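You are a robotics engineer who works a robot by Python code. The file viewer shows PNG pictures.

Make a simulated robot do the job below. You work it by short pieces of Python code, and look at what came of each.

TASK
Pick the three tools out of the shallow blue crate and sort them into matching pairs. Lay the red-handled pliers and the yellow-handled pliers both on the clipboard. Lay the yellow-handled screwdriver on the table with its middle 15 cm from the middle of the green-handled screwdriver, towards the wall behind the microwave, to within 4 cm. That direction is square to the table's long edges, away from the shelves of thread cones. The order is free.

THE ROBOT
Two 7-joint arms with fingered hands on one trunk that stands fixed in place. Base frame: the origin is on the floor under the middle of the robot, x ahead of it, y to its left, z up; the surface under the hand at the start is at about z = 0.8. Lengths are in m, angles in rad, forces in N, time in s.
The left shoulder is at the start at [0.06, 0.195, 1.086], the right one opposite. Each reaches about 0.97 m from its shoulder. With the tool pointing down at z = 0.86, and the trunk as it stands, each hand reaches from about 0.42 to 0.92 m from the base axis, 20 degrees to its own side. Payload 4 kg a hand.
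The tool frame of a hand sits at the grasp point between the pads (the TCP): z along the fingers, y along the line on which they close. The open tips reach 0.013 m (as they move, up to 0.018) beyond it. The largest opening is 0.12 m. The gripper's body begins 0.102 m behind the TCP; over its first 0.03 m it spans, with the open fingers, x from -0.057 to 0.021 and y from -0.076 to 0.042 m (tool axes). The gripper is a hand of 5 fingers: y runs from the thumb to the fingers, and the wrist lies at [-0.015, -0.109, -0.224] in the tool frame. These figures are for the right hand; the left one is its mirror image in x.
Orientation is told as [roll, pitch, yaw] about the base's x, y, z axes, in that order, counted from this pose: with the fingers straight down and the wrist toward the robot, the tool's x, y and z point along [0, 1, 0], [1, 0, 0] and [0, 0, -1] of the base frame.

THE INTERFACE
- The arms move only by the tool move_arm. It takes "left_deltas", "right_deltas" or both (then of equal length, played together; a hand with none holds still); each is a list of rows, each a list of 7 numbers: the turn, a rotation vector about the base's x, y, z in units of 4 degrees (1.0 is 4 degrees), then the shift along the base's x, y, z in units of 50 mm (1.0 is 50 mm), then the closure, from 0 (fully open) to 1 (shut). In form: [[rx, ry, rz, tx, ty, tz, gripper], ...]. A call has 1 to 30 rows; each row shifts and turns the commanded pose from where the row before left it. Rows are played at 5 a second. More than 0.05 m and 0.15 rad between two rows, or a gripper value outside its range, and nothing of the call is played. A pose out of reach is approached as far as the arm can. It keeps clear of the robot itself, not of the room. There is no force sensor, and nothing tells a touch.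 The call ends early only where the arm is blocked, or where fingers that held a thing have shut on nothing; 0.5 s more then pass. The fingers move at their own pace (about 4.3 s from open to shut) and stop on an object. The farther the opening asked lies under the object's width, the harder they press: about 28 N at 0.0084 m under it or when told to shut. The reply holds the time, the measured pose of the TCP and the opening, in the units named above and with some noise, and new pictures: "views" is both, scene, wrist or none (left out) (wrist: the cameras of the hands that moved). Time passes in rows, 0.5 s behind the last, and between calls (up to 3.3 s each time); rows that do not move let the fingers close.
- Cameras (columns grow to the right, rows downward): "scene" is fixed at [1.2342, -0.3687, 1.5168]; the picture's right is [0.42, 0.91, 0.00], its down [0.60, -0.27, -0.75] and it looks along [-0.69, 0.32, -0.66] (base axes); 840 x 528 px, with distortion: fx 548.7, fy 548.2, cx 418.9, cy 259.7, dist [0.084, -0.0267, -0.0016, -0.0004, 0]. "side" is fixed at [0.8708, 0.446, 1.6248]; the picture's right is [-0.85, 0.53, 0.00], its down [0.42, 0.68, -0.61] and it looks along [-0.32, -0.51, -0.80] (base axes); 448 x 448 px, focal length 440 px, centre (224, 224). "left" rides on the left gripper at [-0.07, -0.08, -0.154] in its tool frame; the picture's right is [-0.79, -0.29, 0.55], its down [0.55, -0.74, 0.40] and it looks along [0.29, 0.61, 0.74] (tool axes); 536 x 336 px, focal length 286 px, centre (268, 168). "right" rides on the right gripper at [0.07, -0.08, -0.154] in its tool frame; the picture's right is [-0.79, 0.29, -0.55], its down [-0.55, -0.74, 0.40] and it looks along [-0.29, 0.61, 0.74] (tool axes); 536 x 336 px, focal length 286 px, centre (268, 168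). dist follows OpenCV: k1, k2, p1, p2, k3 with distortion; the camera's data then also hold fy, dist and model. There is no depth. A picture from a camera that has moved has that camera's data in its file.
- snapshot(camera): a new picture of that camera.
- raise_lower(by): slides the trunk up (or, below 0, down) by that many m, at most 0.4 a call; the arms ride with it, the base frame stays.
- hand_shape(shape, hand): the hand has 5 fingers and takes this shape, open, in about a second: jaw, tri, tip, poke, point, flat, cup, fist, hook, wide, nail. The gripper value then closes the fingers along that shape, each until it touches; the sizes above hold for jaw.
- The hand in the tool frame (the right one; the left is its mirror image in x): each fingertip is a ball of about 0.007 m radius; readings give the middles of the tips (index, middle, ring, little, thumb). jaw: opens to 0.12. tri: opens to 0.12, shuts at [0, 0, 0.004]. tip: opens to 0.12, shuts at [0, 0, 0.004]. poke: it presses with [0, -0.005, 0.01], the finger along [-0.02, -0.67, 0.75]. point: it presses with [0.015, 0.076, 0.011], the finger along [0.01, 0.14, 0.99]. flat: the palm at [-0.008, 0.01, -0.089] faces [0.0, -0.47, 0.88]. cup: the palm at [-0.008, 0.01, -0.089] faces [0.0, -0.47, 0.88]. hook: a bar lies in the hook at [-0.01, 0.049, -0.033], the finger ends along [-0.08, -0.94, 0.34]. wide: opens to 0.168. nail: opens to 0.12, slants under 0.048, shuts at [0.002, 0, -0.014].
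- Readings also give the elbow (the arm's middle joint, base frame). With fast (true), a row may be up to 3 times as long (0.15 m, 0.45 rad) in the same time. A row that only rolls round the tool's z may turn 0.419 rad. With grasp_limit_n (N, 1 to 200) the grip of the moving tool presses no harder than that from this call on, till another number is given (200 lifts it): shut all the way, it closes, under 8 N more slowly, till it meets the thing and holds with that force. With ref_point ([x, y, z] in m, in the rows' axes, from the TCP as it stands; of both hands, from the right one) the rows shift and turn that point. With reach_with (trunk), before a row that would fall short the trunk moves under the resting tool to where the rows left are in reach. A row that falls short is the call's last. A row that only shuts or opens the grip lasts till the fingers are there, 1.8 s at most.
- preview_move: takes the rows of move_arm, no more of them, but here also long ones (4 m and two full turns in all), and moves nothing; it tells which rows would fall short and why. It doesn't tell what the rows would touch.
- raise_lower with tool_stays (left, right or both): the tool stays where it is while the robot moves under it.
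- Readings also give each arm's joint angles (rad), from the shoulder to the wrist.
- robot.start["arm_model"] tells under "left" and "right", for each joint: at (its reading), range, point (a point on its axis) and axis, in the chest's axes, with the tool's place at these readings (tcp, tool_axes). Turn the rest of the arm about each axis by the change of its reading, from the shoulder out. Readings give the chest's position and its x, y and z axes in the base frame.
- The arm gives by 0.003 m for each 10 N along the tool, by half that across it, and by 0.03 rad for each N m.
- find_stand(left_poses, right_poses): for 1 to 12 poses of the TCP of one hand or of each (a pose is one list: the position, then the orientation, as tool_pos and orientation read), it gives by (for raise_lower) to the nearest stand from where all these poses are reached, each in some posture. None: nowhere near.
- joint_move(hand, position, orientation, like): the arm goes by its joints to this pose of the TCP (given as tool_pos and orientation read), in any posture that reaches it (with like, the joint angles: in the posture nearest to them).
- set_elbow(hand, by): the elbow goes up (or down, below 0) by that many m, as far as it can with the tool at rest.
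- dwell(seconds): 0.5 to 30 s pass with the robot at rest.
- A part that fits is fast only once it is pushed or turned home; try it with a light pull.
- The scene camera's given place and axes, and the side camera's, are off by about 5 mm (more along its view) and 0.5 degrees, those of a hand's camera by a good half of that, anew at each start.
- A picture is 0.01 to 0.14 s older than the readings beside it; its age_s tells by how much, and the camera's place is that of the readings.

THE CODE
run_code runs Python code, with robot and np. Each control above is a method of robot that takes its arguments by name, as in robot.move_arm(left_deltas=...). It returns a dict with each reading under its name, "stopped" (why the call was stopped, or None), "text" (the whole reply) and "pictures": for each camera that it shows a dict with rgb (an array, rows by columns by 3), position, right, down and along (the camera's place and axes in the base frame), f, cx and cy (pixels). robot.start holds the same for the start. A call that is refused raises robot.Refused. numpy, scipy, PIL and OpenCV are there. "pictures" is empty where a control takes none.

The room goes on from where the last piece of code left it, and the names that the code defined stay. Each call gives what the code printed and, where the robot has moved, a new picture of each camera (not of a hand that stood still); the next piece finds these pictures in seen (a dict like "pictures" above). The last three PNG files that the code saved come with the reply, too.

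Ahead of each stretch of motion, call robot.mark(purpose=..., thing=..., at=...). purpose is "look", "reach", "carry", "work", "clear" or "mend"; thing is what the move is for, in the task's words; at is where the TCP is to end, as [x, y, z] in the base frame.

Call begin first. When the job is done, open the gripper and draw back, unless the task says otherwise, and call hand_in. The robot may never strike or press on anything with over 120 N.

Request:
begin()

```text
The code runs in /workdir/runs/start0.
time: 0.0
left_tool_pos: [0.4725, 0.2235, 1.1147]
left_orientation: [-0.001, 0.0, 0.0]
left_finger_gap: 0.1199
left_shape: jaw
left_fingertips: [[-0.0057, 0.0667, 0.005], [0.0112, 0.0669, 0.0045], [0.0273, 0.0678, -0.0001], [0.0438, 0.0691, -0.0183], [0.0004, -0.0675, 0.002]]
left_joint angles: [0.017, -0.236, 0.279, 2.306, -0.709, 0.599, 0.656]
left_elbow: [0.0131, 0.3046, 1.4197]
right_tool_pos: [0.458, -0.2611, 1.1183]
right_orientation: [0.0, 0.0, 0.002]
right_finger_gap: 0.1197
right_shape: jaw
right_fingertips: [[0.0056, 0.0673, 0.0049], [-0.0115, 0.0672, 0.0054], [-0.028, 0.0686, -0.0002], [-0.0432, 0.0687, -0.0183], [-0.0001, -0.0665, 0.0019]]
right_joint angles: [0.171, -0.302, 0.328, 2.292, -0.536, 0.586, 0.421]
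right_elbow: [-0.0068, -0.2931, 1.4219]
trunk travel left (down, up): [-0.508, 0.082]
chest position: [0.0009, -0.0007, 1.086]
chest axes: [[1.0, 0.0004, -0.0006], [-0.0004, 1.0, 0.0], [0.0006, 0.0, 1.0]]
at 0 s; pictures: scene, right, left, side
```

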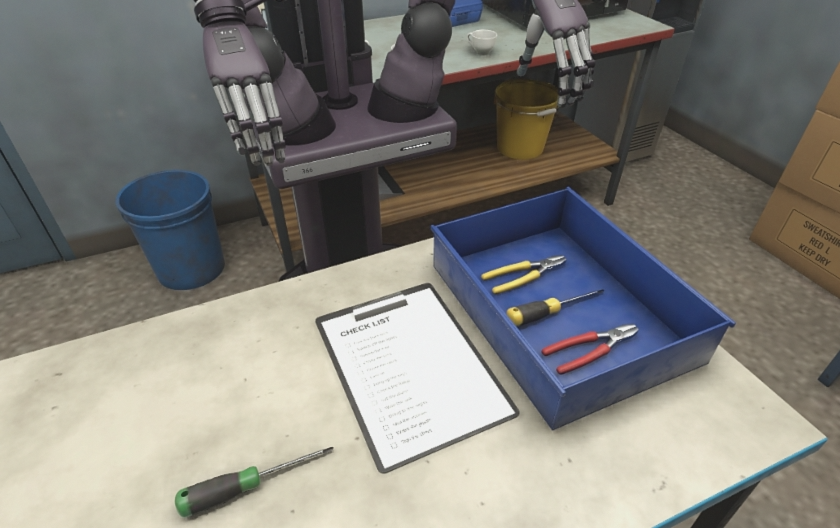

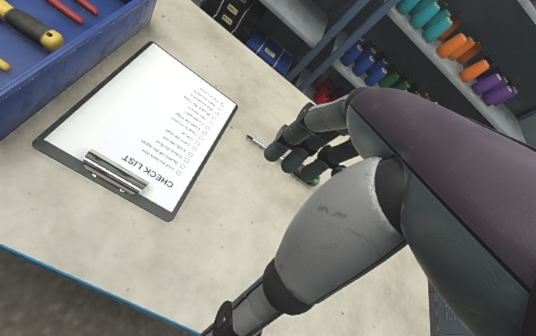

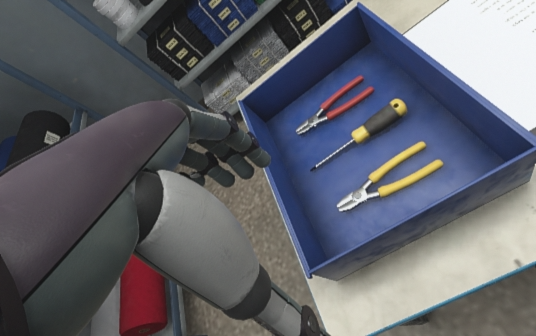

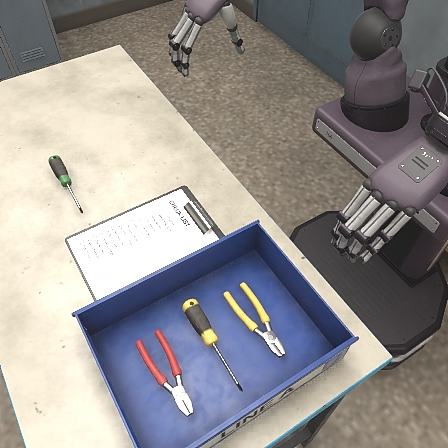

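```python
from PIL import Image
import cv2
P=robot.start["pictures"]
for k,v in P.items():
    print(k,{a:(b if a!='rgb' else b.shape) for a,b in v.items()})
print(robot.start.keys())
print(robot.start["arm_model"])
def crop(pic,x0,y0,x1,y1,s,name,step=None):
    im=cv2.resize(np.ascontiguousarray(pic['rgb'][y0:y1,x0:x1]),None,fx=s,fy=s,interpolation=cv2.INTER_CUBIC)
    if step is None: step=20
    for x in range((x0//step+1)*step,x1,step):
        X=int((x-x0+0.5)*s); cv2.line(im,(X,0),(X,8),(255,0,255),1); cv2.putText(im,str(x),(X-12,20),0,0.4,(255,0,255),1)
        for y in range((y0//step+1)*step,y1,step):
            cv2.circle(im,(X,int((y-y0+.5)*s)),1,(255,0,255),-1)
    for y in range((y0//step+1)*step,y1,step):
        Y=int((y-y0+0.5)*s); cv2.line(im,(0,Y),(8,Y),(255,0,255),1); cv2.putText(im,str(y),(10,Y+4),0,0.4,(255,0,255),1)
    Image.fromarray(im).save(name)
crop(P['scene'],420,170,750,440,4,'a.png')
crop(P['side'],60,200,380,448,4,'b.png')
crop(P['left'],230,0,536,290,4,'c.png')
```

```text
scene {'position': array([ 1.2342, -0.3687,  1.5168]), 'right': array([0.4183, 0.9083, 0.    ]), 'down': array([ 0.5962, -0.2746, -0.7544]), 'along': array([-0.6852,  0.3156, -0.6564]), 'f': 548.7, 'cx': 418.9, 'cy': 259.7, 'fy': 548.2, 'dist': array([ 0.084 , -0.0267, -0.0016, -0.0004,  0.    ]), 'model': 'radial', 'age_s': 0.08, 'rgb': (528, 840, 3)}
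right {'position': array([ 0.3779, -0.1915,  1.2736]), 'right': array([ 0.2925, -0.7847,  0.5465]), 'down': array([-0.7345, -0.5503, -0.3969]), 'along': array([ 0.6123, -0.2854, -0.7373]), 'f': 286.0, 'cx': 268.0, 'cy': 168.0, 'age_s': 0.046, 'rgb': (336, 536, 3)}
left {'position': array([0.3941, 0.1542, 1.2696]), 'right': array([-0.2918, -0.786 , -0.545 ]), 'down': array([-0.736 ,  0.5484, -0.3968]), 'along': array([ 0.6109,  0.2853, -0.7386]), 'f': 286.0, 'cx': 268.0, 'cy': 168.0, 'age_s': 0.025, 'rgb': (336, 536, 3)}
side {'position': array([0.8708, 0.446 , 1.6248]), 'right': array([-0.8495,  0.5275,  0.    ]), 'down': array([ 0.4199,  0.6762, -0.6053]), 'along': array([-0.3193, -0.5143, -0.796 ]), 'f': 440.3, 'cx': 224.0, 'cy': 224.0, 'age_s': 0.099, 'rgb': (448, 448, 3)}
dict_keys(['stopped', 'text', 'time', 'left_tool_pos', 'left_orientation', 'left_finger_gap', 'left_shape', 'left_fingertips', 'left_joint angles', 'left_elbow', 'right_tool_pos', 'right_orientation', 'right_finger_gap', 'right_shape', 'right_fingertips', 'right_joint angles', 'right_elbow', 'trunk travel left (down, up)', 'chest position', 'chest axes', 'pictures', 'arm_model'])
{'left': {'at': [0.01728, -0.23649, 0.27873, 2.30575, -0.70895, 0.59917, 0.65659], 'range': [[-2.25147, 2.25147], [-1.46608, 2.05949], [-2.56563, 2.56563], [0.03491, 2.56563], [-2.86234, 2.86234], [-2.00713, 2.00713], [-3.00197, 3.00197]], 'point': [[0.0594, 0.1377, -0.1558], [0.0593, 0.1947, 0.0003], [0.0345, 0.2295, 0.097], [0.012, 0.3045, 0.3338], [0.1258, 0.2706, 0.3228], [0.3628, 0.2393, 0.2529], [0.405, 0.2393, 0.197]], 'axis': [[-0.0006, 0.3429, 0.9394], [-0.0171, 0.9392, -0.3429], [0.2348, -0.3296, -0.9145], [0.2509, 0.9295, -0.2705], [-0.8542, 0.344, 0.3899], [0.487, 0.7923, 0.3677], [-0.6024, -0.0001, 0.7982]], 'slides':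 [False, False, False, False, False, False, False], 'tcp': [0.4716, 0.2243, 0.0293], 'tool_axes': [[-0.0003, 1.0, 0.0], [1.0, 0.0003, 0.0008], [0.0008, 0.0, -1.0]]}, 'right': {'at': [0.17069, -0.30264, 0.32725, 2.29074, -0.53512, 0.58626, 0.42028], 'range': [[-2.25147, 2.25147], [-1.46608, 2.05949], [-2.56563, 2.56563], [0.03491, 2.56563], [-2.86234, 2.86234], [-2.00713, 2.00713], [-3.00197, 3.00197]], 'point': [[0.0594, -0.1376, -0.1558], [0.0593, -0.1946, 0.0003], [0.0282, -0.2242, 0.0969], [-0.0087, -0.291, 0.3344], [0.1088, -0.2719, 0.3274], [0.3476, -0.2765, 0.2566], [0.3897, -0.2764, 0.2007]], 'axis': [[0.0006, 0.3429, -0.9394], [0.1697, 0.9257, 0.338], [-0.2942, -0.2797, 0.9139], [-0.1417, 0.9584, 0.2478], [0.9046, 0.227, -0.3608], [-0.3269, 0.9126, -0.2455], [0.6023, 0.001, -0.7983]], 'slides': [False, False, False, False, False, False, False], 'tcp': [0.4563, -0.2613, 0.033], 'tool_axes': [[-0.0013, 1.0, 0.0003], [1.0, 0.0013, 0.0006], [0.0006, 0.0003, -1.0]]}}
at 0 s; pictures: a.png, b.png, c.png
```

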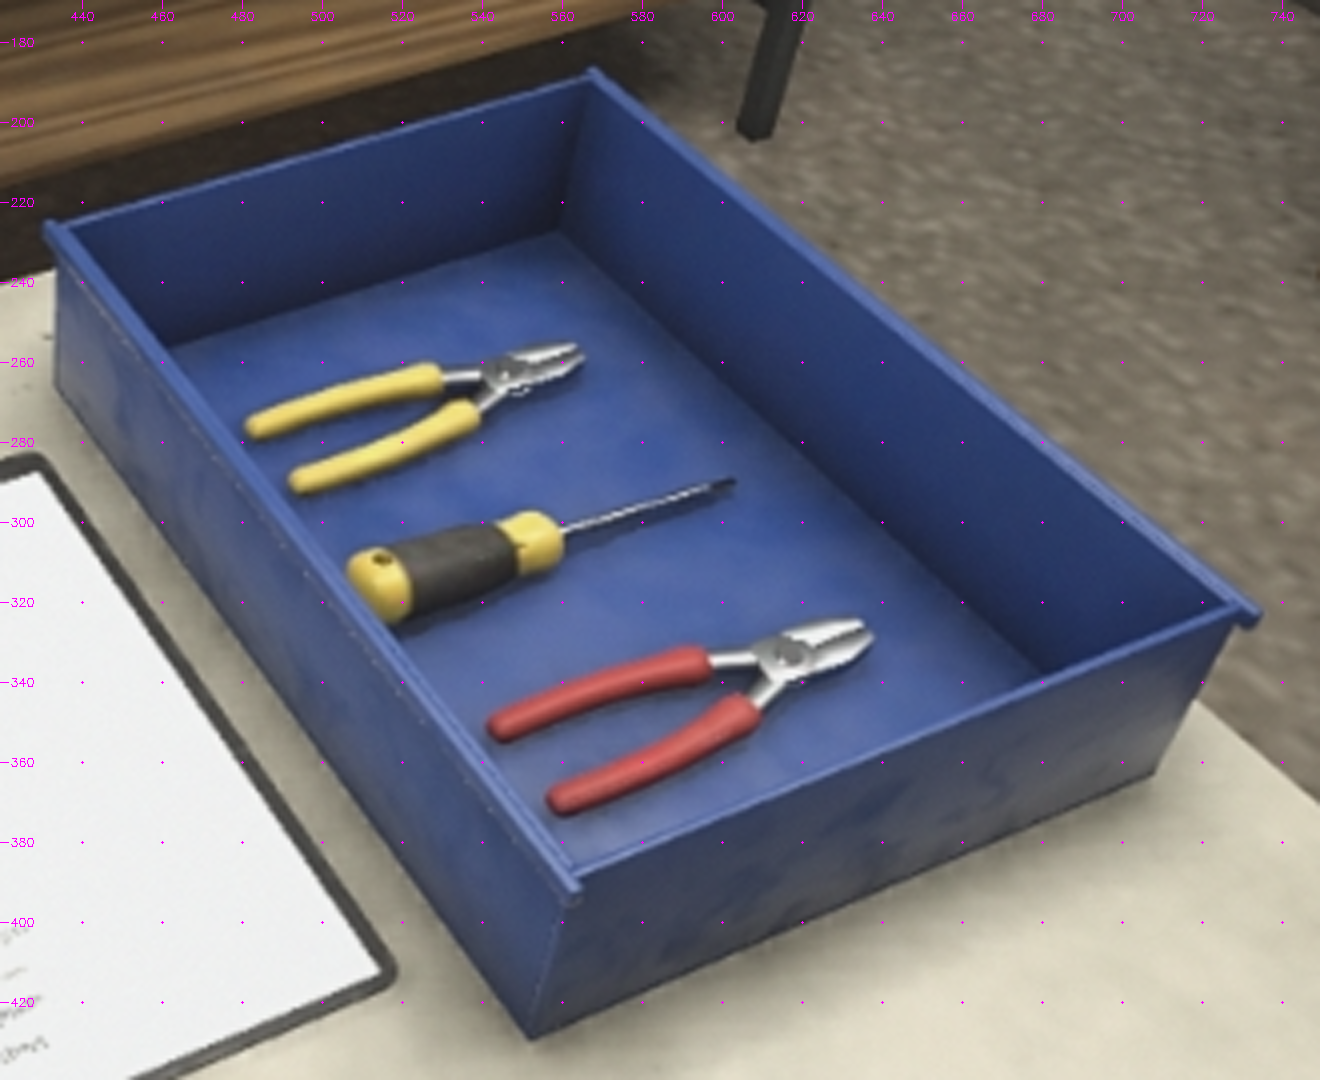

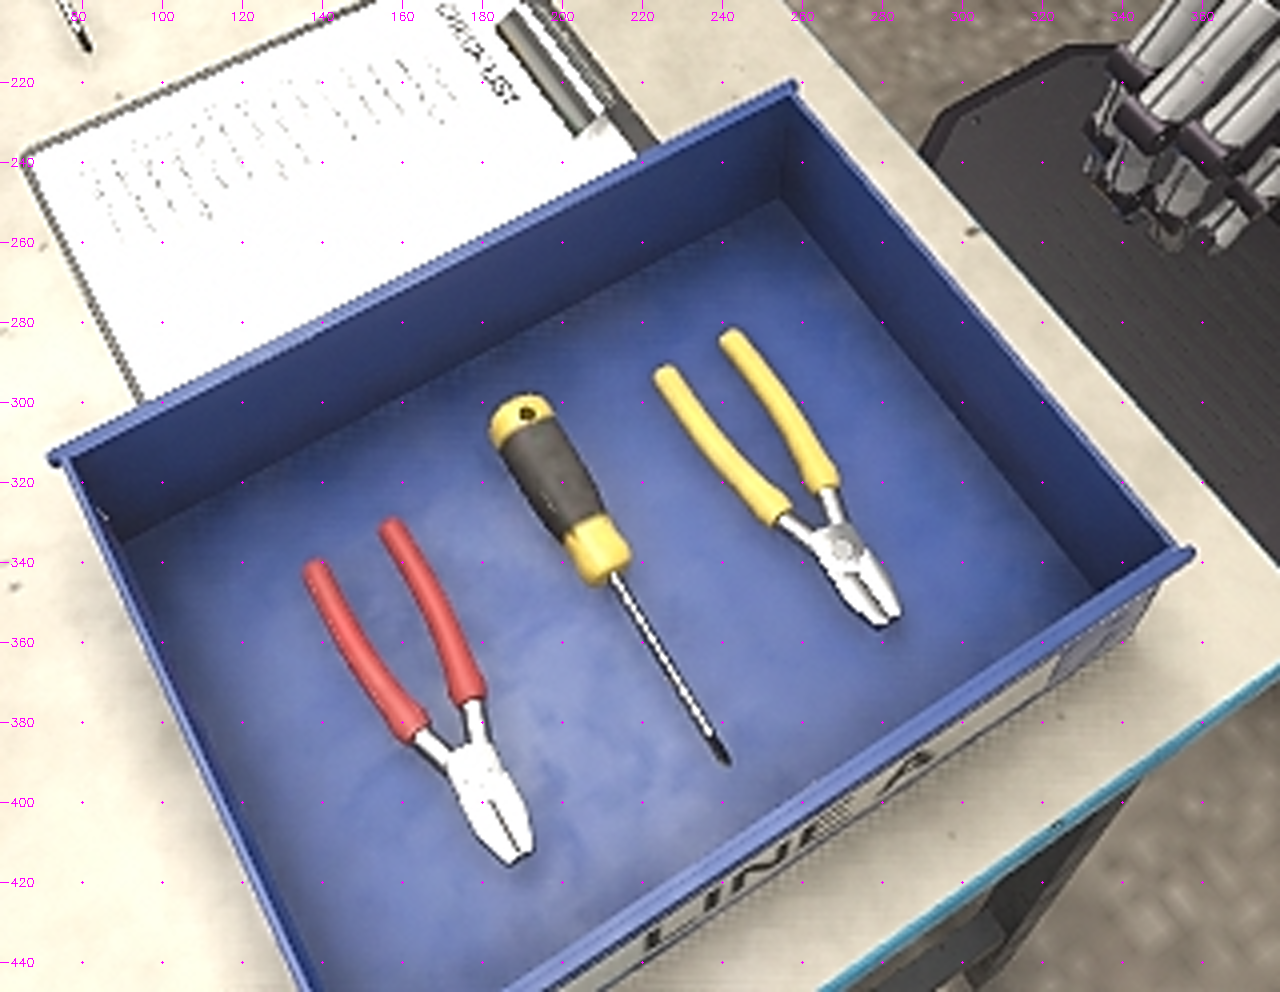

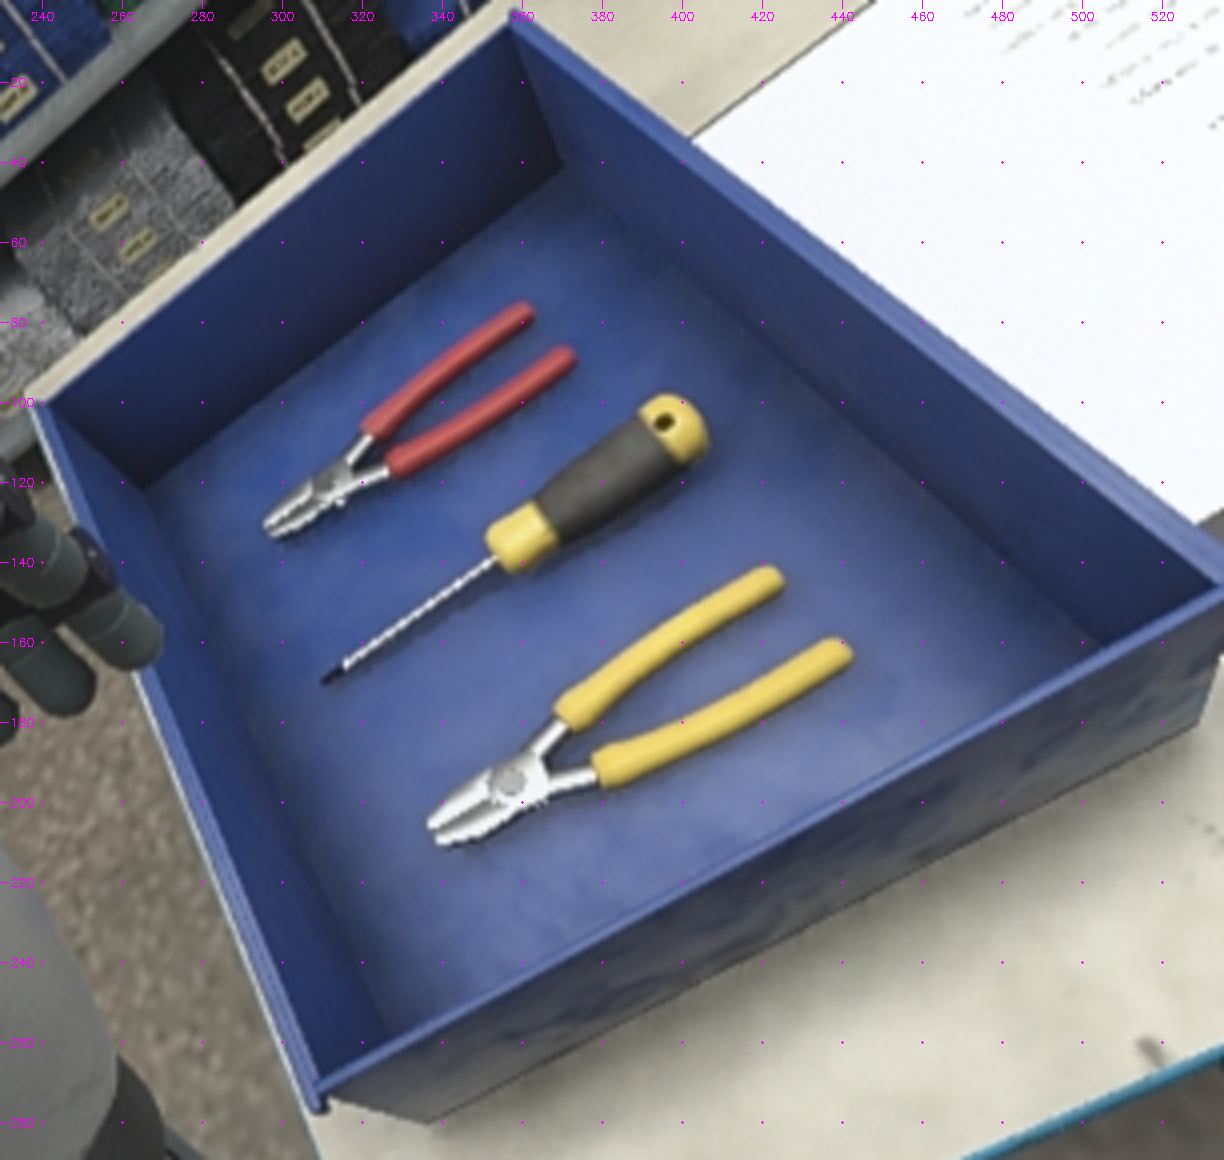

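```python
crop(P['scene'],160,270,530,528,4,'a.png')
crop(P['side'],20,120,260,320,5,'b.png')
crop(P['right'],0,10,340,270,4,'c.png')
```

```text
at 0 s; pictures: a.png, b.png, c.png
```

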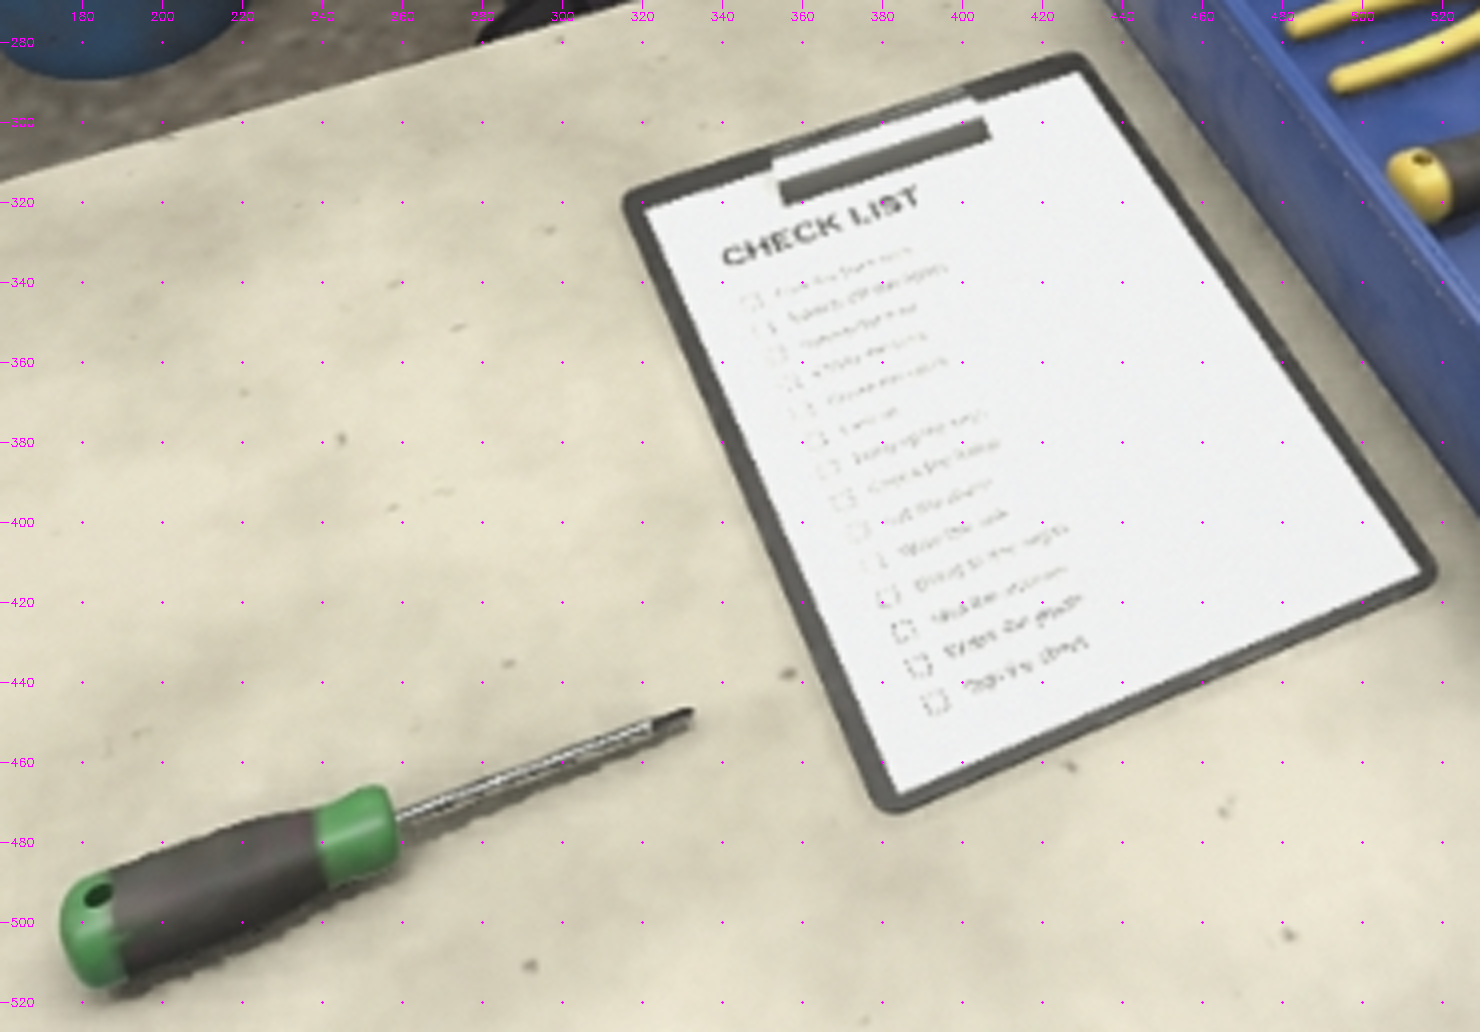

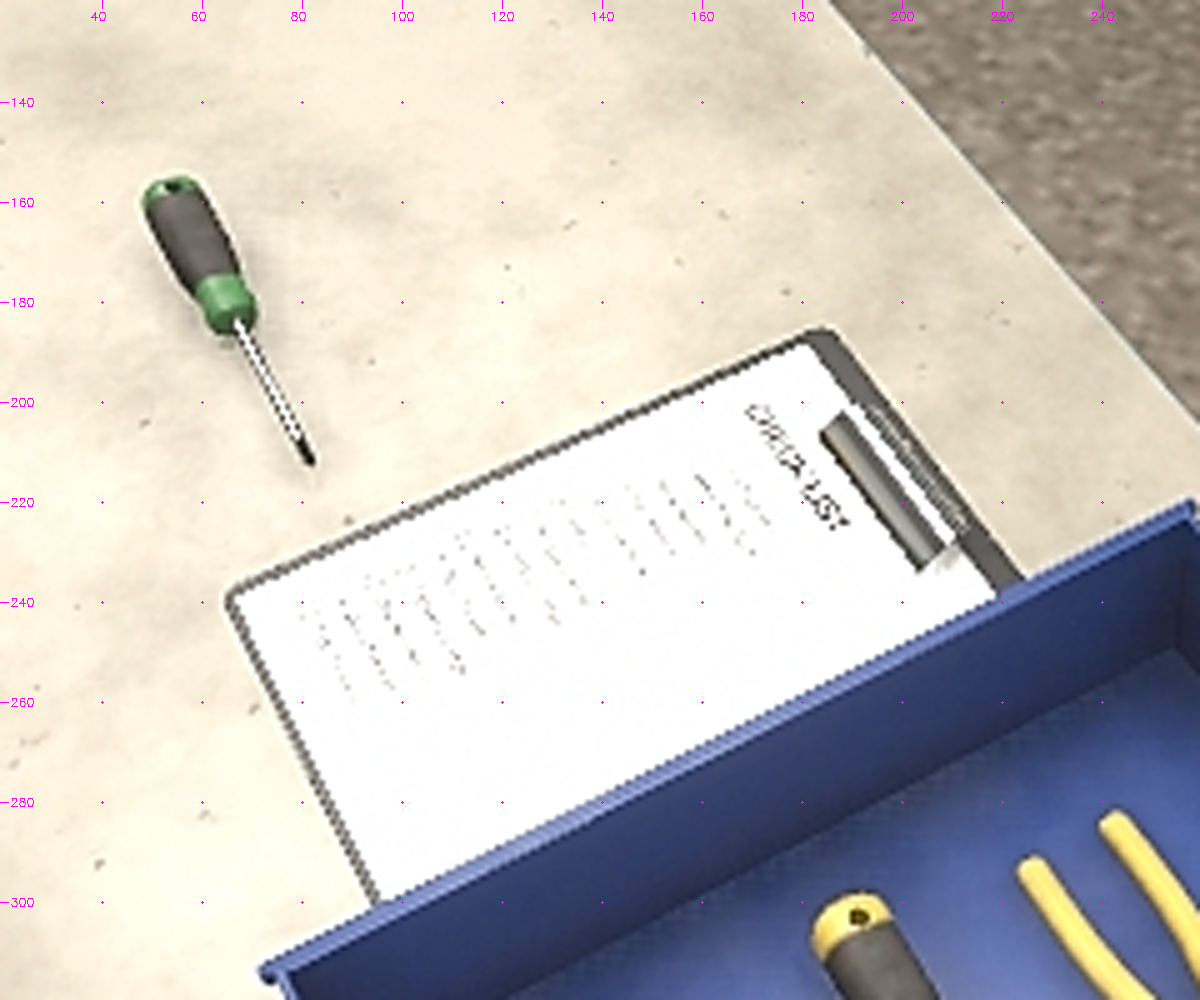

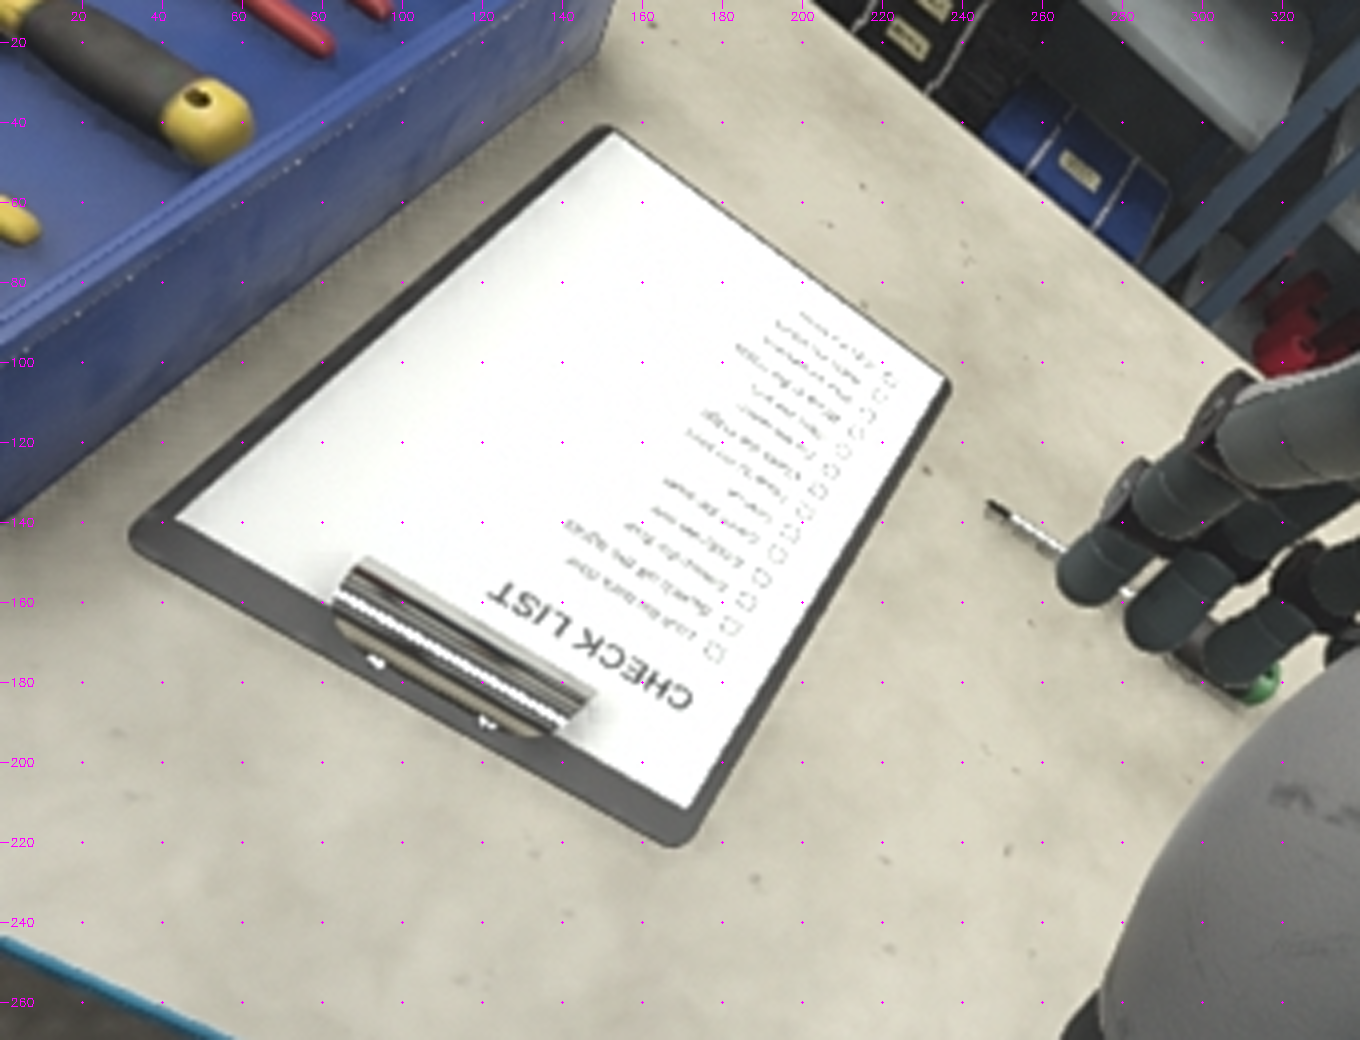

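```python
from scipy.spatial.transform import Rotation as Rot
from scipy.optimize import least_squares
np.set_printoptions(precision=4,suppress=True,linewidth=160)
def camR(c): return np.array([c['right'],c['down'],c['along']]).T
def ray(c,uv):
    K=np.array([[c['f'],0,c['cx']],[0,c.get('fy',c['f']),c['cy']],[0,0,1.]])
    d=np.array(c.get('dist',np.zeros(5)),float)
    p=cv2.undistortPoints(np.array([[uv]],float),K,d)[0,0]
    r=camR(c)@np.array([p[0],p[1],1]); return np.array(c['position']),r/np.linalg.norm(r)
def proj(c,X):
    K=np.array([[c['f'],0,c['cx']],[0,c.get('fy',c['f']),c['cy']],[0,0,1.]])
    d=np.array(c.get('dist',np.zeros(5)),float)
    Xc=(np.atleast_2d(X)-c['position'])@camR(c)
    return cv2.projectPoints(Xc,np.zeros(3),np.zeros(3),K,d)[0][:,0]
def onz(c,uv,z):
    o,r=ray(c,uv); return o+r*(z-o[2])/r[2]
def tri(obs):
    A=np.zeros((3,3));b=np.zeros(3)
    for c,uv in obs:
        o,r=ray(c,uv);M=np.eye(3)-np.outer(r,r);A+=M;b+=M@o
    X=np.linalg.solve(A,b); return X,[np.round(proj(c,X)[0]-uv,1) for c,uv in obs]
def mk(cam,x0,y0,s): return lambda X,Y:(cam,np.array([x0+X/s-0.5,y0+Y/s-0.5]))
S1=mk('scene',420,170,4);D1=mk('side',60,200,4);L1=mk('left',230,0,4)
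S2=mk('scene',160,270,4);D2=mk('side',20,120,5);R2=mk('right',0,10,4)
pts={
'y_pivot':[S1(511,372),D1(843,547),L1(509,781)],
'y_tip':[S1(581,351),D1(889,620),L1(435,835)],
'y_h1':[S1(255,426),D1(732,338),L1(840,652)],
'y_h2':[S1(298,482),D1(665,376),L1(772,578),R2(27,232)],
'y_n1':[S1(441,378),D1(826,487),L1(598,771)],
'y_n2':[S1(476,411),D1(780,517),L1(565,718)],
'r_pivot':[S1(790,654),D1(480,778),L1(326,483)],
'r_tip':[S1(870,628),D1(522,858),L1(267,529)],
'r_h1':[S1(499,727),D1(391,528),L1(567,356),R2(324,46)],
'r_h2':[S1(559,800),D1(315,569),L1(525,311),R2(380,10)],
'r_n1':[S1(709,662),D1(470,699),L1(390,467)],
'r_n2':[S1(752,706),D1(419,733),L1(370,432)],
's_tip':[S1(736,481),D1(729,764),L1(321,684)],
's_hole':[S1(382,558),D1(527,413),L1(664,421),R2(199,97)],
's_neck':[S1(561,532),D1(612,574),L1(497,559)],
'c_nr':[S1(50,224),D1(795,84)],
'c_nl':[S1(594,68),D1(1191,550),L1(315,1105)],
'c_fr':[S1(574,888),D1(52,457),L1(514,10)],
'c_fl':[S1(1258,611),L1(30,388)],
'cf_nl':[S1(558,230),L1(412,1080)][:1],
'cf_fr':[D1(122,541),L1(564,166)][1:],
'p_nr':[S2(643,210),D2(806,343),R2(688,808)],
'p_fr':[S2(899,794),D2(235,599),R2(945,380)],
'p_fl':[S2(1423,571),R2(614,132)],
'p_nl':[S2(1077,71),R2(176,518)],
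'g_tip':[S2(694,711),D2(313,465),R2(986,504)],
'g_hole':[S2(97,894),D2(172,186)],
'g_neck':[S2(397,817),D2(238,321)],
'spot1':[S2(788,674),D2(348,521),R2(927,470)],
'spot2':[S2(1071,767),D2(254,709),R2(864,303)],
'spot3':[S2(1289,935),D2(99,863),R2(862,186)],
'spot4':[S2(549,230),D2(786,291),R2(755,879)],
'spot5':[S2(530,966),D2(145,422)],
'spot6':[S2(342,439),D2(507,267)],
}
for k,o in pts.items():
    if len(o)>1: print(k,*tri([(P[c],uv) for c,uv in o]))
```

```text
y_pivot [0.6111 0.1978 0.8099] [array([2.5, 0.3]), array([-0.3, -1.4]), array([1.5, 0.8])]
y_tip [0.6107 0.2384 0.8065] [array([1.9, 1.1]), array([ 0.6, -1.9]), array([0.4, 0.2])]
y_h1 [0.59   0.068  0.8043] [array([2.4, 1.3]), array([-0.1, -2.1]), array([0.7, 1.1])]
y_h2 [0.6321 0.0695 0.8067] [array([3.9, 0.1]), array([ 0.2, -2.4]), array([-0.5,  0.6]), array([2.5, 3. ])]
y_n1 [0.5977 0.1663 0.8058] [array([2. , 0.8]), array([ 0.1, -1.5]), array([0.8, 0.5])]
y_n2 [0.6259 0.1667 0.8064] [array([1.8, 1.1]), array([ 0.1, -2. ]), array([-0.1,  0.8])]
r_pivot [0.8115 0.1997 0.8099] [array([3.7, 1. ]), array([ 0.4, -2.7]), array([0.8, 0.7])]
r_tip [0.8121 0.2399 0.8083] [array([2.8, 1. ]), array([ 0.6, -2.3]), array([0.4, 0.5])]
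r_h1 [0.7915 0.0705 0.8076] [array([ 4.7, -0.1]), array([ 0.5, -2.4]), array([-0.3,  0.3]), array([1.7, 2.9])]
r_h2 [0.832  0.0709 0.8077] [array([ 4.9, -0.3]), array([ 0.9, -2.2]), array([-0.1,  0.4]), array([2.1, 2.7])]
r_n1 [0.7986 0.167  0.807 ] [array([2.7, 0.8]), array([ 0.8, -1.6]), array([0.9, 0. ])]
r_n2 [0.8258 0.1671 0.8076] [array([2.9, 1.1]), array([ 0.4, -2.4]), array([0.4, 0.6])]
s_tip [0.7119 0.253  0.802 ] [array([2.7, 0.7]), array([ 0.4, -2. ]), array([0.8, 0.4])]
s_hole [0.7089 0.0634 0.8324] [array([ 4.4, -0.2]), array([ 0.6, -2.2]), array([-0.2,  0.1]), array([2.4, 3.4])]
s_neck [0.7122 0.1514 0.8107] [array([1.4, 1.1]), array([ 0.8, -1.5]), array([-0.1, -0. ])]
c_nr [ 0.5048 -0.0028  0.888 ] [array([1.5, 1.6]), array([ 0.7, -1.8])]
c_nl [0.5071 0.3034 0.8917] [array([2. , 0.9]), array([-0.1, -2.1]), array([0.5, 1. ])]
c_fr [ 0.9147 -0.0017  0.893 ] [array([4.5, 1.4]), array([ 0.8, -2.3]), array([1.2, 0.5])]
c_fl [0.9146 0.2983 0.9005] [array([ 3. , -1.5]), array([2. , 0.1])]
p_nr [ 0.5699 -0.2454  0.7994] [array([4. , 1.1]), array([-0. , -1.5]), array([1.3, 2. ])]
p_fr [ 0.8679 -0.2442  0.8011] [array([5.3, 1. ]), array([ 0.1, -2. ]), array([0.6, 1.7])]
p_fl [ 0.8648 -0.0347  0.8045] [array([ 3.3, -1.9]), array([1.9, 2.5])]
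p_nl [ 0.5675 -0.036   0.8036] [array([ 2.6, -1.4]), array([3.3, 2.8])]
g_tip [ 0.8089 -0.2991  0.8014] [array([4.7, 1.2]), array([ 0.3, -1.6]), array([0.9, 1.4])]
g_hole [ 0.8038 -0.4929  0.8255] [array([2.9, 3.2]), array([ 0.9, -1.9])]
g_neck [ 0.806  -0.4046  0.8048] [array([2.5, 2.7]), array([ 0.9, -1.7])]
spot1 [ 0.8069 -0.2625  0.797 ] [array([5.4, 0.9]), array([ 0.1, -1.7]), array([1. , 1.8])]
spot2 [ 0.8815 -0.1843  0.7977] [array([5.9, 0.2]), array([ 0.1, -1.8]), array([1. , 2.2])]
spot3 [ 0.9633 -0.1441  0.7976] [array([6.4, 0.1]), array([ 0.6, -1.7]), array([1.2, 2.2])]
spot4 [ 0.5598 -0.2856  0.7949] [array([3.8, 1.2]), array([ 0.1, -1.3]), array([1.4, 1.7])]
spot5 [ 0.867  -0.377   0.7919] [array([2.6, 2.9]), array([ 1. , -1.7])]
spot6 [ 0.6626 -0.3836  0.806 ] [array([9.7, 9.9]), array([ 2.8, -7.7])]
at 0 s; pictures: none, as the robot has not moved
```

```python
pts.pop('spot6');pts={k:v for k,v in pts.items() if len(v)>1}
cams=['scene','side','left','right']
def adj(c,d):
    c=dict(c);R=camR(c);R2_=R@Rot.from_rotvec(d[:3]).as_matrix()
    c['position']=c['position']+R@d[3:6];c['right'],c['down'],c['along']=R2_.T
    if 'dist' not in c: c['cx']-=.5;c['cy']-=.5
    return c
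keys=list(pts);X0=np.array([tri([(P[c],uv) for c,uv in pts[k]])[0] for k in keys])
def res(v):
    D=v[:24].reshape(4,6);X=v[24:].reshape(-1,3);r=[]
    C={c:adj(P[c],D[i]) for i,c in enumerate(cams)}
    for i,c in enumerate(cams):
        s=1 if i<2 else .6
        r+=list(D[i,:3]/(0.006*s))+list(D[i,3:]/(np.array([.0035,.0035,.006])*s))
    for k,x in zip(keys,X):
        for c,uv in pts[k]: r+=list((proj(C[c],x)[0]-uv)/0.5)
    for grp in (['spot1','spot2','spot3','spot4','spot5'],['p_nr','p_fr','p_fl','p_nl'],['y_h1','y_h2','r_h1','r_h2'],['y_pivot','r_pivot']):
        z=np.array([X[keys.index(k),2] for k in grp]);r+=list((z-z.mean())/.0005)
    return np.array(r)
sol=least_squares(res,np.r_[np.zeros(24),X0.ravel()],loss='soft_l1',x_scale=.01)
DD=dict(zip(cams,sol.x[:24].reshape(4,6)));print(DD)
XX=dict(zip(keys,sol.x[24:].reshape(-1,3)))
C={c:adj(P[c],DD[c]) for c in cams}
for k in keys: print(k,XX[k],[np.round(proj(C[c],XX[k])[0]-uv,1) for c,uv in pts[k]])
def ortho(c,z,x0,x1,y0,y1,s=2000,grid=.05):
    xs=np.arange(x1,x0,-1/s);ys=np.arange(y1,y0,-1/s)
    G=np.stack([*np.meshgrid(xs,ys,indexing='ij'),np.full((len(xs),len(ys)),z)],-1)
    Xc=(G-c['position'])@camR(c);a=Xc[...,0]/Xc[...,2];b=Xc[...,1]/Xc[...,2]
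    k1,k2,p1,p2,k3=c.get('dist',np.zeros(5));r2=a*a+b*b;f=1+k1*r2+k2*r2*r2
    u=c['f']*(a*f+2*p1*a*b+p2*(r2+2*a*a))+c['cx'];v=c.get('fy',c['f'])*(b*f+p1*(r2+2*b*b)+2*p2*a*b)+c['cy']
    im=cv2.remap(np.ascontiguousarray(c['rgb']),u.astype('f4'),v.astype('f4'),cv2.INTER_CUBIC)
    for x in np.arange(np.ceil(x0/grid)*grid,x1,grid):
        cv2.putText(im,'%.2f'%x,(2,int((x1-x)*s)+4),0,.45,(255,0,255),1)
        for y in np.arange(np.ceil(y0/grid)*grid,y1,grid): cv2.drawMarker(im,(int((y1-y)*s),int((x1-x)*s)),(255,0,255),0,7)
    for y in np.arange(np.ceil(y0/grid)*grid,y1,grid): cv2.putText(im,'%.2f'%y,(int((y1-y)*s)-16,14),0,.45,(255,0,255),1)
    return im
Image.fromarray(ortho(C['scene'],.8,.4,1.15,-.7,.45,1100)).save('a.png')
Image.fromarray(ortho(C['side'],.808,.48,.94,-.02,.32,2500,.02)).save('b.png')
Image.fromarray(ortho(C['left'],.808,.48,.94,-.02,.32,2500,.02)).save('c.png')
```

```text
{'scene': array([ 0.0008, -0.0013, -0.0019,  0.0068, -0.0002,  0.0003]), 'side': array([ 0.0053, -0.0001,  0.0002,  0.0007, -0.0011,  0.0018]), 'left': array([ 0.0014, -0.0002,  0.0042, -0.001 , -0.0004, -0.0002]), 'right': array([-0.0033,  0.    , -0.0006,  0.0004,  0.0018,  0.0022])}
y_pivot [0.6108 0.1984 0.8136] [array([ 0.1, -0.5]), array([-0.5,  0.8]), array([0.9, 0.1])]
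y_tip [0.6102 0.2385 0.8106] [array([-0.5,  0.1]), array([0.5, 0.1]), array([-0.2, -0.4])]
y_h1 [0.5895 0.0693 0.8079] [array([0.1, 0.1]), array([-0.2, -0.2]), array([-0. ,  0.3])]
y_h2 [0.631  0.0688 0.8077] [array([0.3, 0.1]), array([-0.2, -0.6]), array([0.2, 0. ]), array([-0.2, -0.2])]
y_n1 [0.5974 0.1671 0.8098] [array([-0.2, -0.2]), array([0. , 0.5]), array([ 0.1, -0.1])]
y_n2 [0.6254 0.1673 0.8103] [array([-0.7,  0.1]), array([-0. , -0.1]), array([-0.7,  0.1])]
r_pivot [0.8103 0.1997 0.8135] [array([ 0.4, -0. ]), array([-0.1, -0.5]), array([0. , 0.2])]
r_tip [0.811  0.2398 0.812 ] [array([-0.3,  0.1]), array([-0. ,  0.1]), array([-0.4, -0. ])]
r_h1 [0.7902 0.0696 0.8079] [array([0.2, 0.2]), array([-0.1, -0.4]), array([0.1, 0.1]), array([-0.2,  0. ])]
r_h2 [0.8307 0.07   0.8079] [array([0.2, 0. ]), array([ 0.3, -0.1]), array([0.2, 0.3]), array([ 0.4, -0.1])]
r_n1 [0.7977 0.1674 0.8105] [array([-0.4, -0.1]), array([0.2, 0.7]), array([-0. , -0.6])]
r_n2 [0.8246 0.1675 0.8112] [array([-0.3,  0. ]), array([-0.1, -0. ]), array([-0.5,  0.1])]
s_tip [0.7112 0.2529 0.8059] [array([-0.1, -0.1]), array([0.1, 0.2]), array([ 0.2, -0.2])]
s_hole [0.7077 0.063  0.8328] [array([ 0.6, -0. ]), array([ 0.1, -0.1]), array([ 0.1, -0.1]), array([0. , 0.2])]
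s_neck [0.7108 0.1514 0.814 ] [array([-1.9,  0.1]), array([0.6, 0.3]), array([-0.4, -0.6])]
c_nr [ 0.5066 -0.0007  0.8936] [array([0. , 0.1]), array([ 0. , -0.1])]
c_nl [0.5078 0.3032 0.8959] [array([0. , 0.1]), array([-0.2, -0.2]), array([-0.2,  0.2])]
c_fr [ 0.9131 -0.0008  0.8956] [array([0.1, 0.1]), array([ 0.1, -0.2]), array([0., 0.])]
c_fl [0.9157 0.2987 0.9014] [array([ 0.3, -0.2]), array([1.3, 0. ])]
p_nr [ 0.5682 -0.2454  0.8014] [array([0.2, 0. ]), array([-0.3, -0.1]), array([-0. ,  0.2])]
p_fr [ 0.8656 -0.2444  0.8014] [array([-0.1,  0.1]), array([-0. , -0.2]), array([-0.5, -0.2])]
p_fl [ 0.8654 -0.0334  0.8015] [array([-0.1,  0.1]), array([-0.1, -0. ])]
p_nl [ 0.5672 -0.0345  0.8014] [array([ 0.2, -0.3]), array([0.2, 0.1])]
g_tip [ 0.8066 -0.299   0.8021] [array([-0.3,  0. ]), array([0.2, 0.2]), array([-0.1, -0.5])]
g_hole [ 0.8036 -0.4888  0.8304] [array([0., 0.]), array([ 0.1, -0.1])]
g_neck [ 0.8061 -0.4005  0.81  ] [array([-0.1, -0.1]), array([-0.1,  0.1])]
spot1 [ 0.8045 -0.2629  0.7975] [array([0.1, 0. ]), array([ 0. , -0.1]), array([0. , 0.1])]
spot2 [ 0.8794 -0.1851  0.7975] [array([ 0.2, -0. ]), array([-0.2, -0. ]), array([-0. ,  0.5])]
spot3 [ 0.9614 -0.145   0.7975] [array([ 0.1, -0. ]), array([0.2, 0.1]), array([0.3, 0.2])]
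spot4 [ 0.558  -0.2853  0.7973] [array([ 0.1, -0.2]), array([-0.,  0.]), array([ 0.1, -0. ])]
spot5 [ 0.8669 -0.3729  0.7974] [array([-0.1, -0.1]), array([-0.1,  0.1])]
at 0 s; pictures: a.png, b.png, c.png
```

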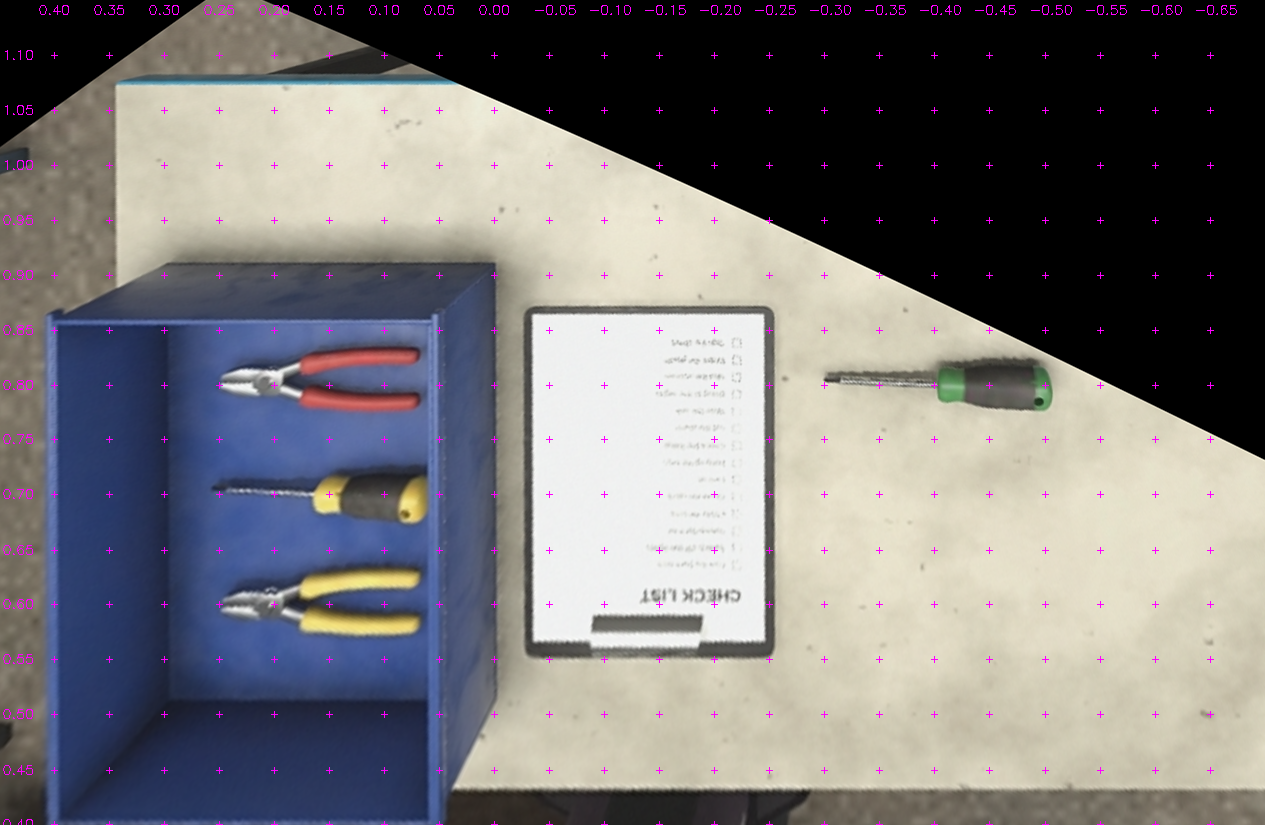

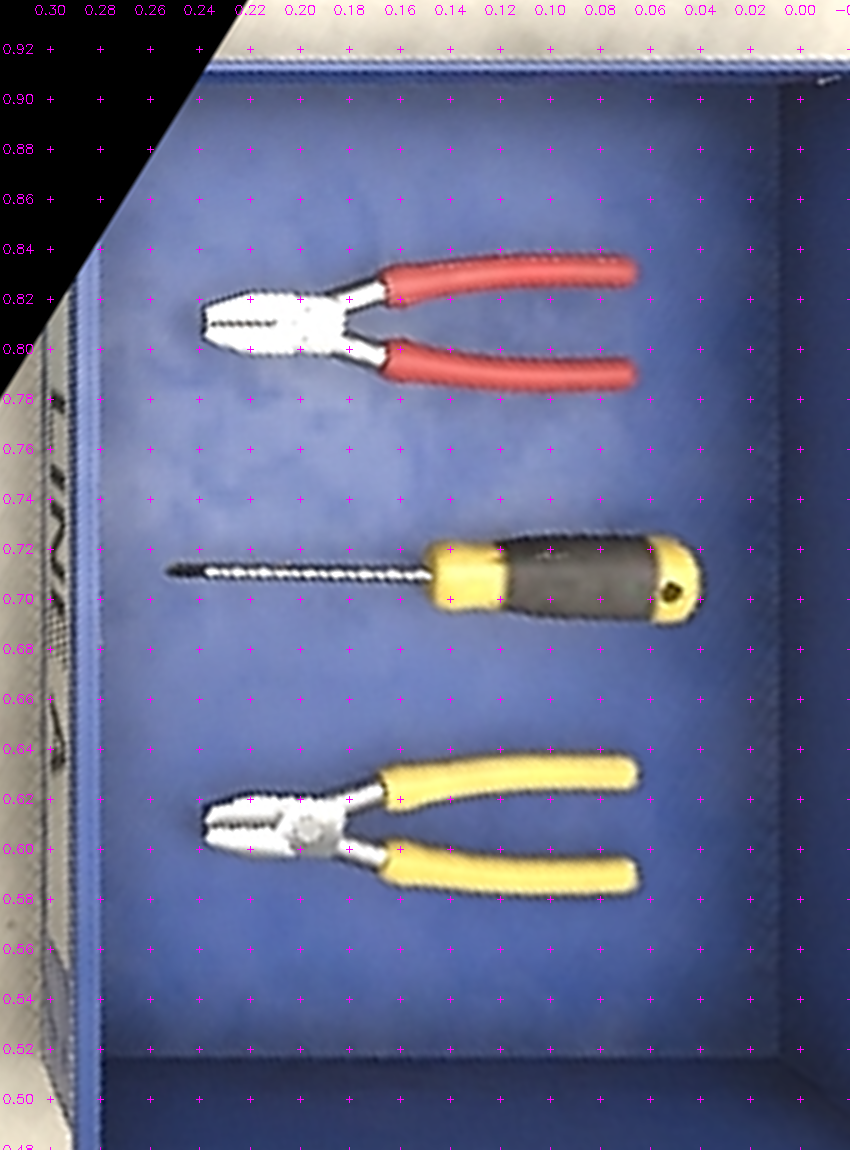

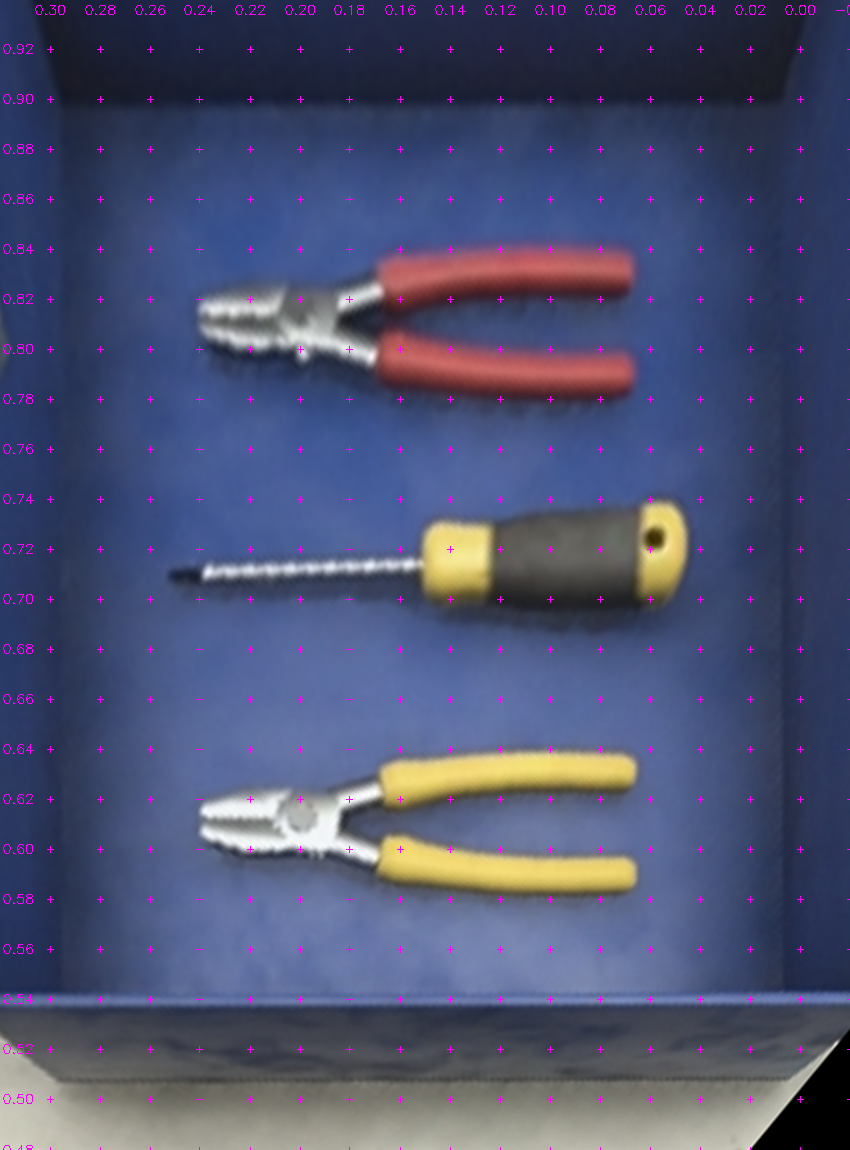

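```python
state=dict(robot.start)
def rounded(wps,rad):
    wps=[np.array(w,float) for w in wps];out=[wps[0]]
    for i in range(1,len(wps)-1):
        a,b,c=wps[i-1:i+2];r=rad[i-1] if hasattr(rad,'__len__') else rad
        la,lc=np.linalg.norm(a-b),np.linalg.norm(c-b)
        p=b+(a-b)/la*min(r,la*(.95 if i==1 else .5));q=b+(c-b)/lc*min(r,lc*(.95 if i==len(wps)-2 else .5))
        for t in np.linspace(0,1,25): out.append((1-t)**2*p+2*t*(1-t)*b+t*t*q)
    out.append(wps[-1]);return np.array(out)
def sample(path,vmax=.042,acc=.012,dec=.009):
    s=np.r_[0,np.cumsum(np.linalg.norm(np.diff(path,axis=0),axis=1))];L=s[-1]
    for n in range(1,80):
        i=np.arange(n);v=np.minimum(np.minimum((i+.6)*acc,(n-i-.5)*dec),vmax)
        if v.sum()>=L:break
    u=np.r_[0,np.cumsum(v*L/v.sum())]
    return np.stack([np.interp(u,s,path[:,k]) for k in range(3)],1)
def rows(hand,wps,g0,g1=None,rad=.06,start=None,rot=(0,0,0),gspan=(0,.7),**kw):
    p0=np.array(state[hand+'_tool_pos'] if start is None else start)
    Q=sample(rounded([p0]+list(wps),rad),**kw);d=np.diff(Q,axis=0);n=len(d)
    w=np.linalg.norm(d,axis=1);w/=w.sum()
    g=np.interp((np.arange(n)+1)/n,gspan,[g0,g0 if g1 is None else g1])
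    return [[*map(float,np.array(rot)*w[i]/np.radians(4)),*map(float,d[i]/.05),float(g[i])] for i in range(n)]
def go(show=True,**kw):
    global state
    r=robot.move_arm(**kw);state=r
    if show:
        for h in('left','right'):
            if h+'_deltas' in kw: print(h,'t',r['time'],r[h+'_tool_pos'],r[h+'_orientation'],'gap',r[h+'_finger_gap'],'\n tips',np.array(r[h+'_fingertips']).tolist(),'\n elbow',r[h+'_elbow'],'q',r[h+'_joint angles'])
        print('stopped',r['stopped'],'chest',r['chest position'])
    return r
r1=rows('right',[(0.709,0.108,1.0),(0.709,0.108,0.875)],0,.4,rad=.11)
print(len(r1));print(robot.preview_move(right_deltas=r1)['text'])
def longrows(p0,ps,g=.4):
    Q=np.array([p0]+ps);return [[0,0,0,*map(float,d/.05),g] for d in np.diff(Q,axis=0)]
print(robot.preview_move(right_deltas=longrows(list(state['right_tool_pos']),[(0.709,0.108,1.0),(0.709,0.108,.824),(0.709,0.108,.96),(.655,-.443,.95),(.655,-.443,.82),(.6,-.44,1.0)]))['text'])
print(robot.preview_move(left_deltas=longrows(list(state['left_tool_pos']),[(0.81,0.145,1.0),(0.81,0.145,.818),(0.81,0.145,.96),(.79,-.147,.95),(.79,-.147,.818),(.79,-.147,.95),(.61,.145,.95),(.61,.145,.818),(.61,.145,.95),(.68,-.147,.95),(.68,-.147,.818)]))['text'])
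```

```text
18
every row is in reach
right fingertips at the last pose, as now bent (base frame): [[0.775, 0.114, 0.87], [0.775, 0.097, 0.87], [0.776, 0.08, 0.875], [0.777, 0.065, 0.893], [0.641, 0.108, 0.873]]
every row is in reach
right fingertips at the last pose, as now bent (base frame): [[0.666, -0.434, 0.995], [0.666, -0.451, 0.995], [0.667, -0.468, 1.0], [0.668, -0.483, 1.018], [0.532, -0.44, 0.998]]
every row is in reach
left fingertips at the last pose, as now bent (base frame): [[0.747, -0.152, 0.813], [0.747, -0.135, 0.813], [0.748, -0.118, 0.818], [0.749, -0.103, 0.836], [0.613, -0.146, 0.816]]
at 0 s; pictures: scene, side
```

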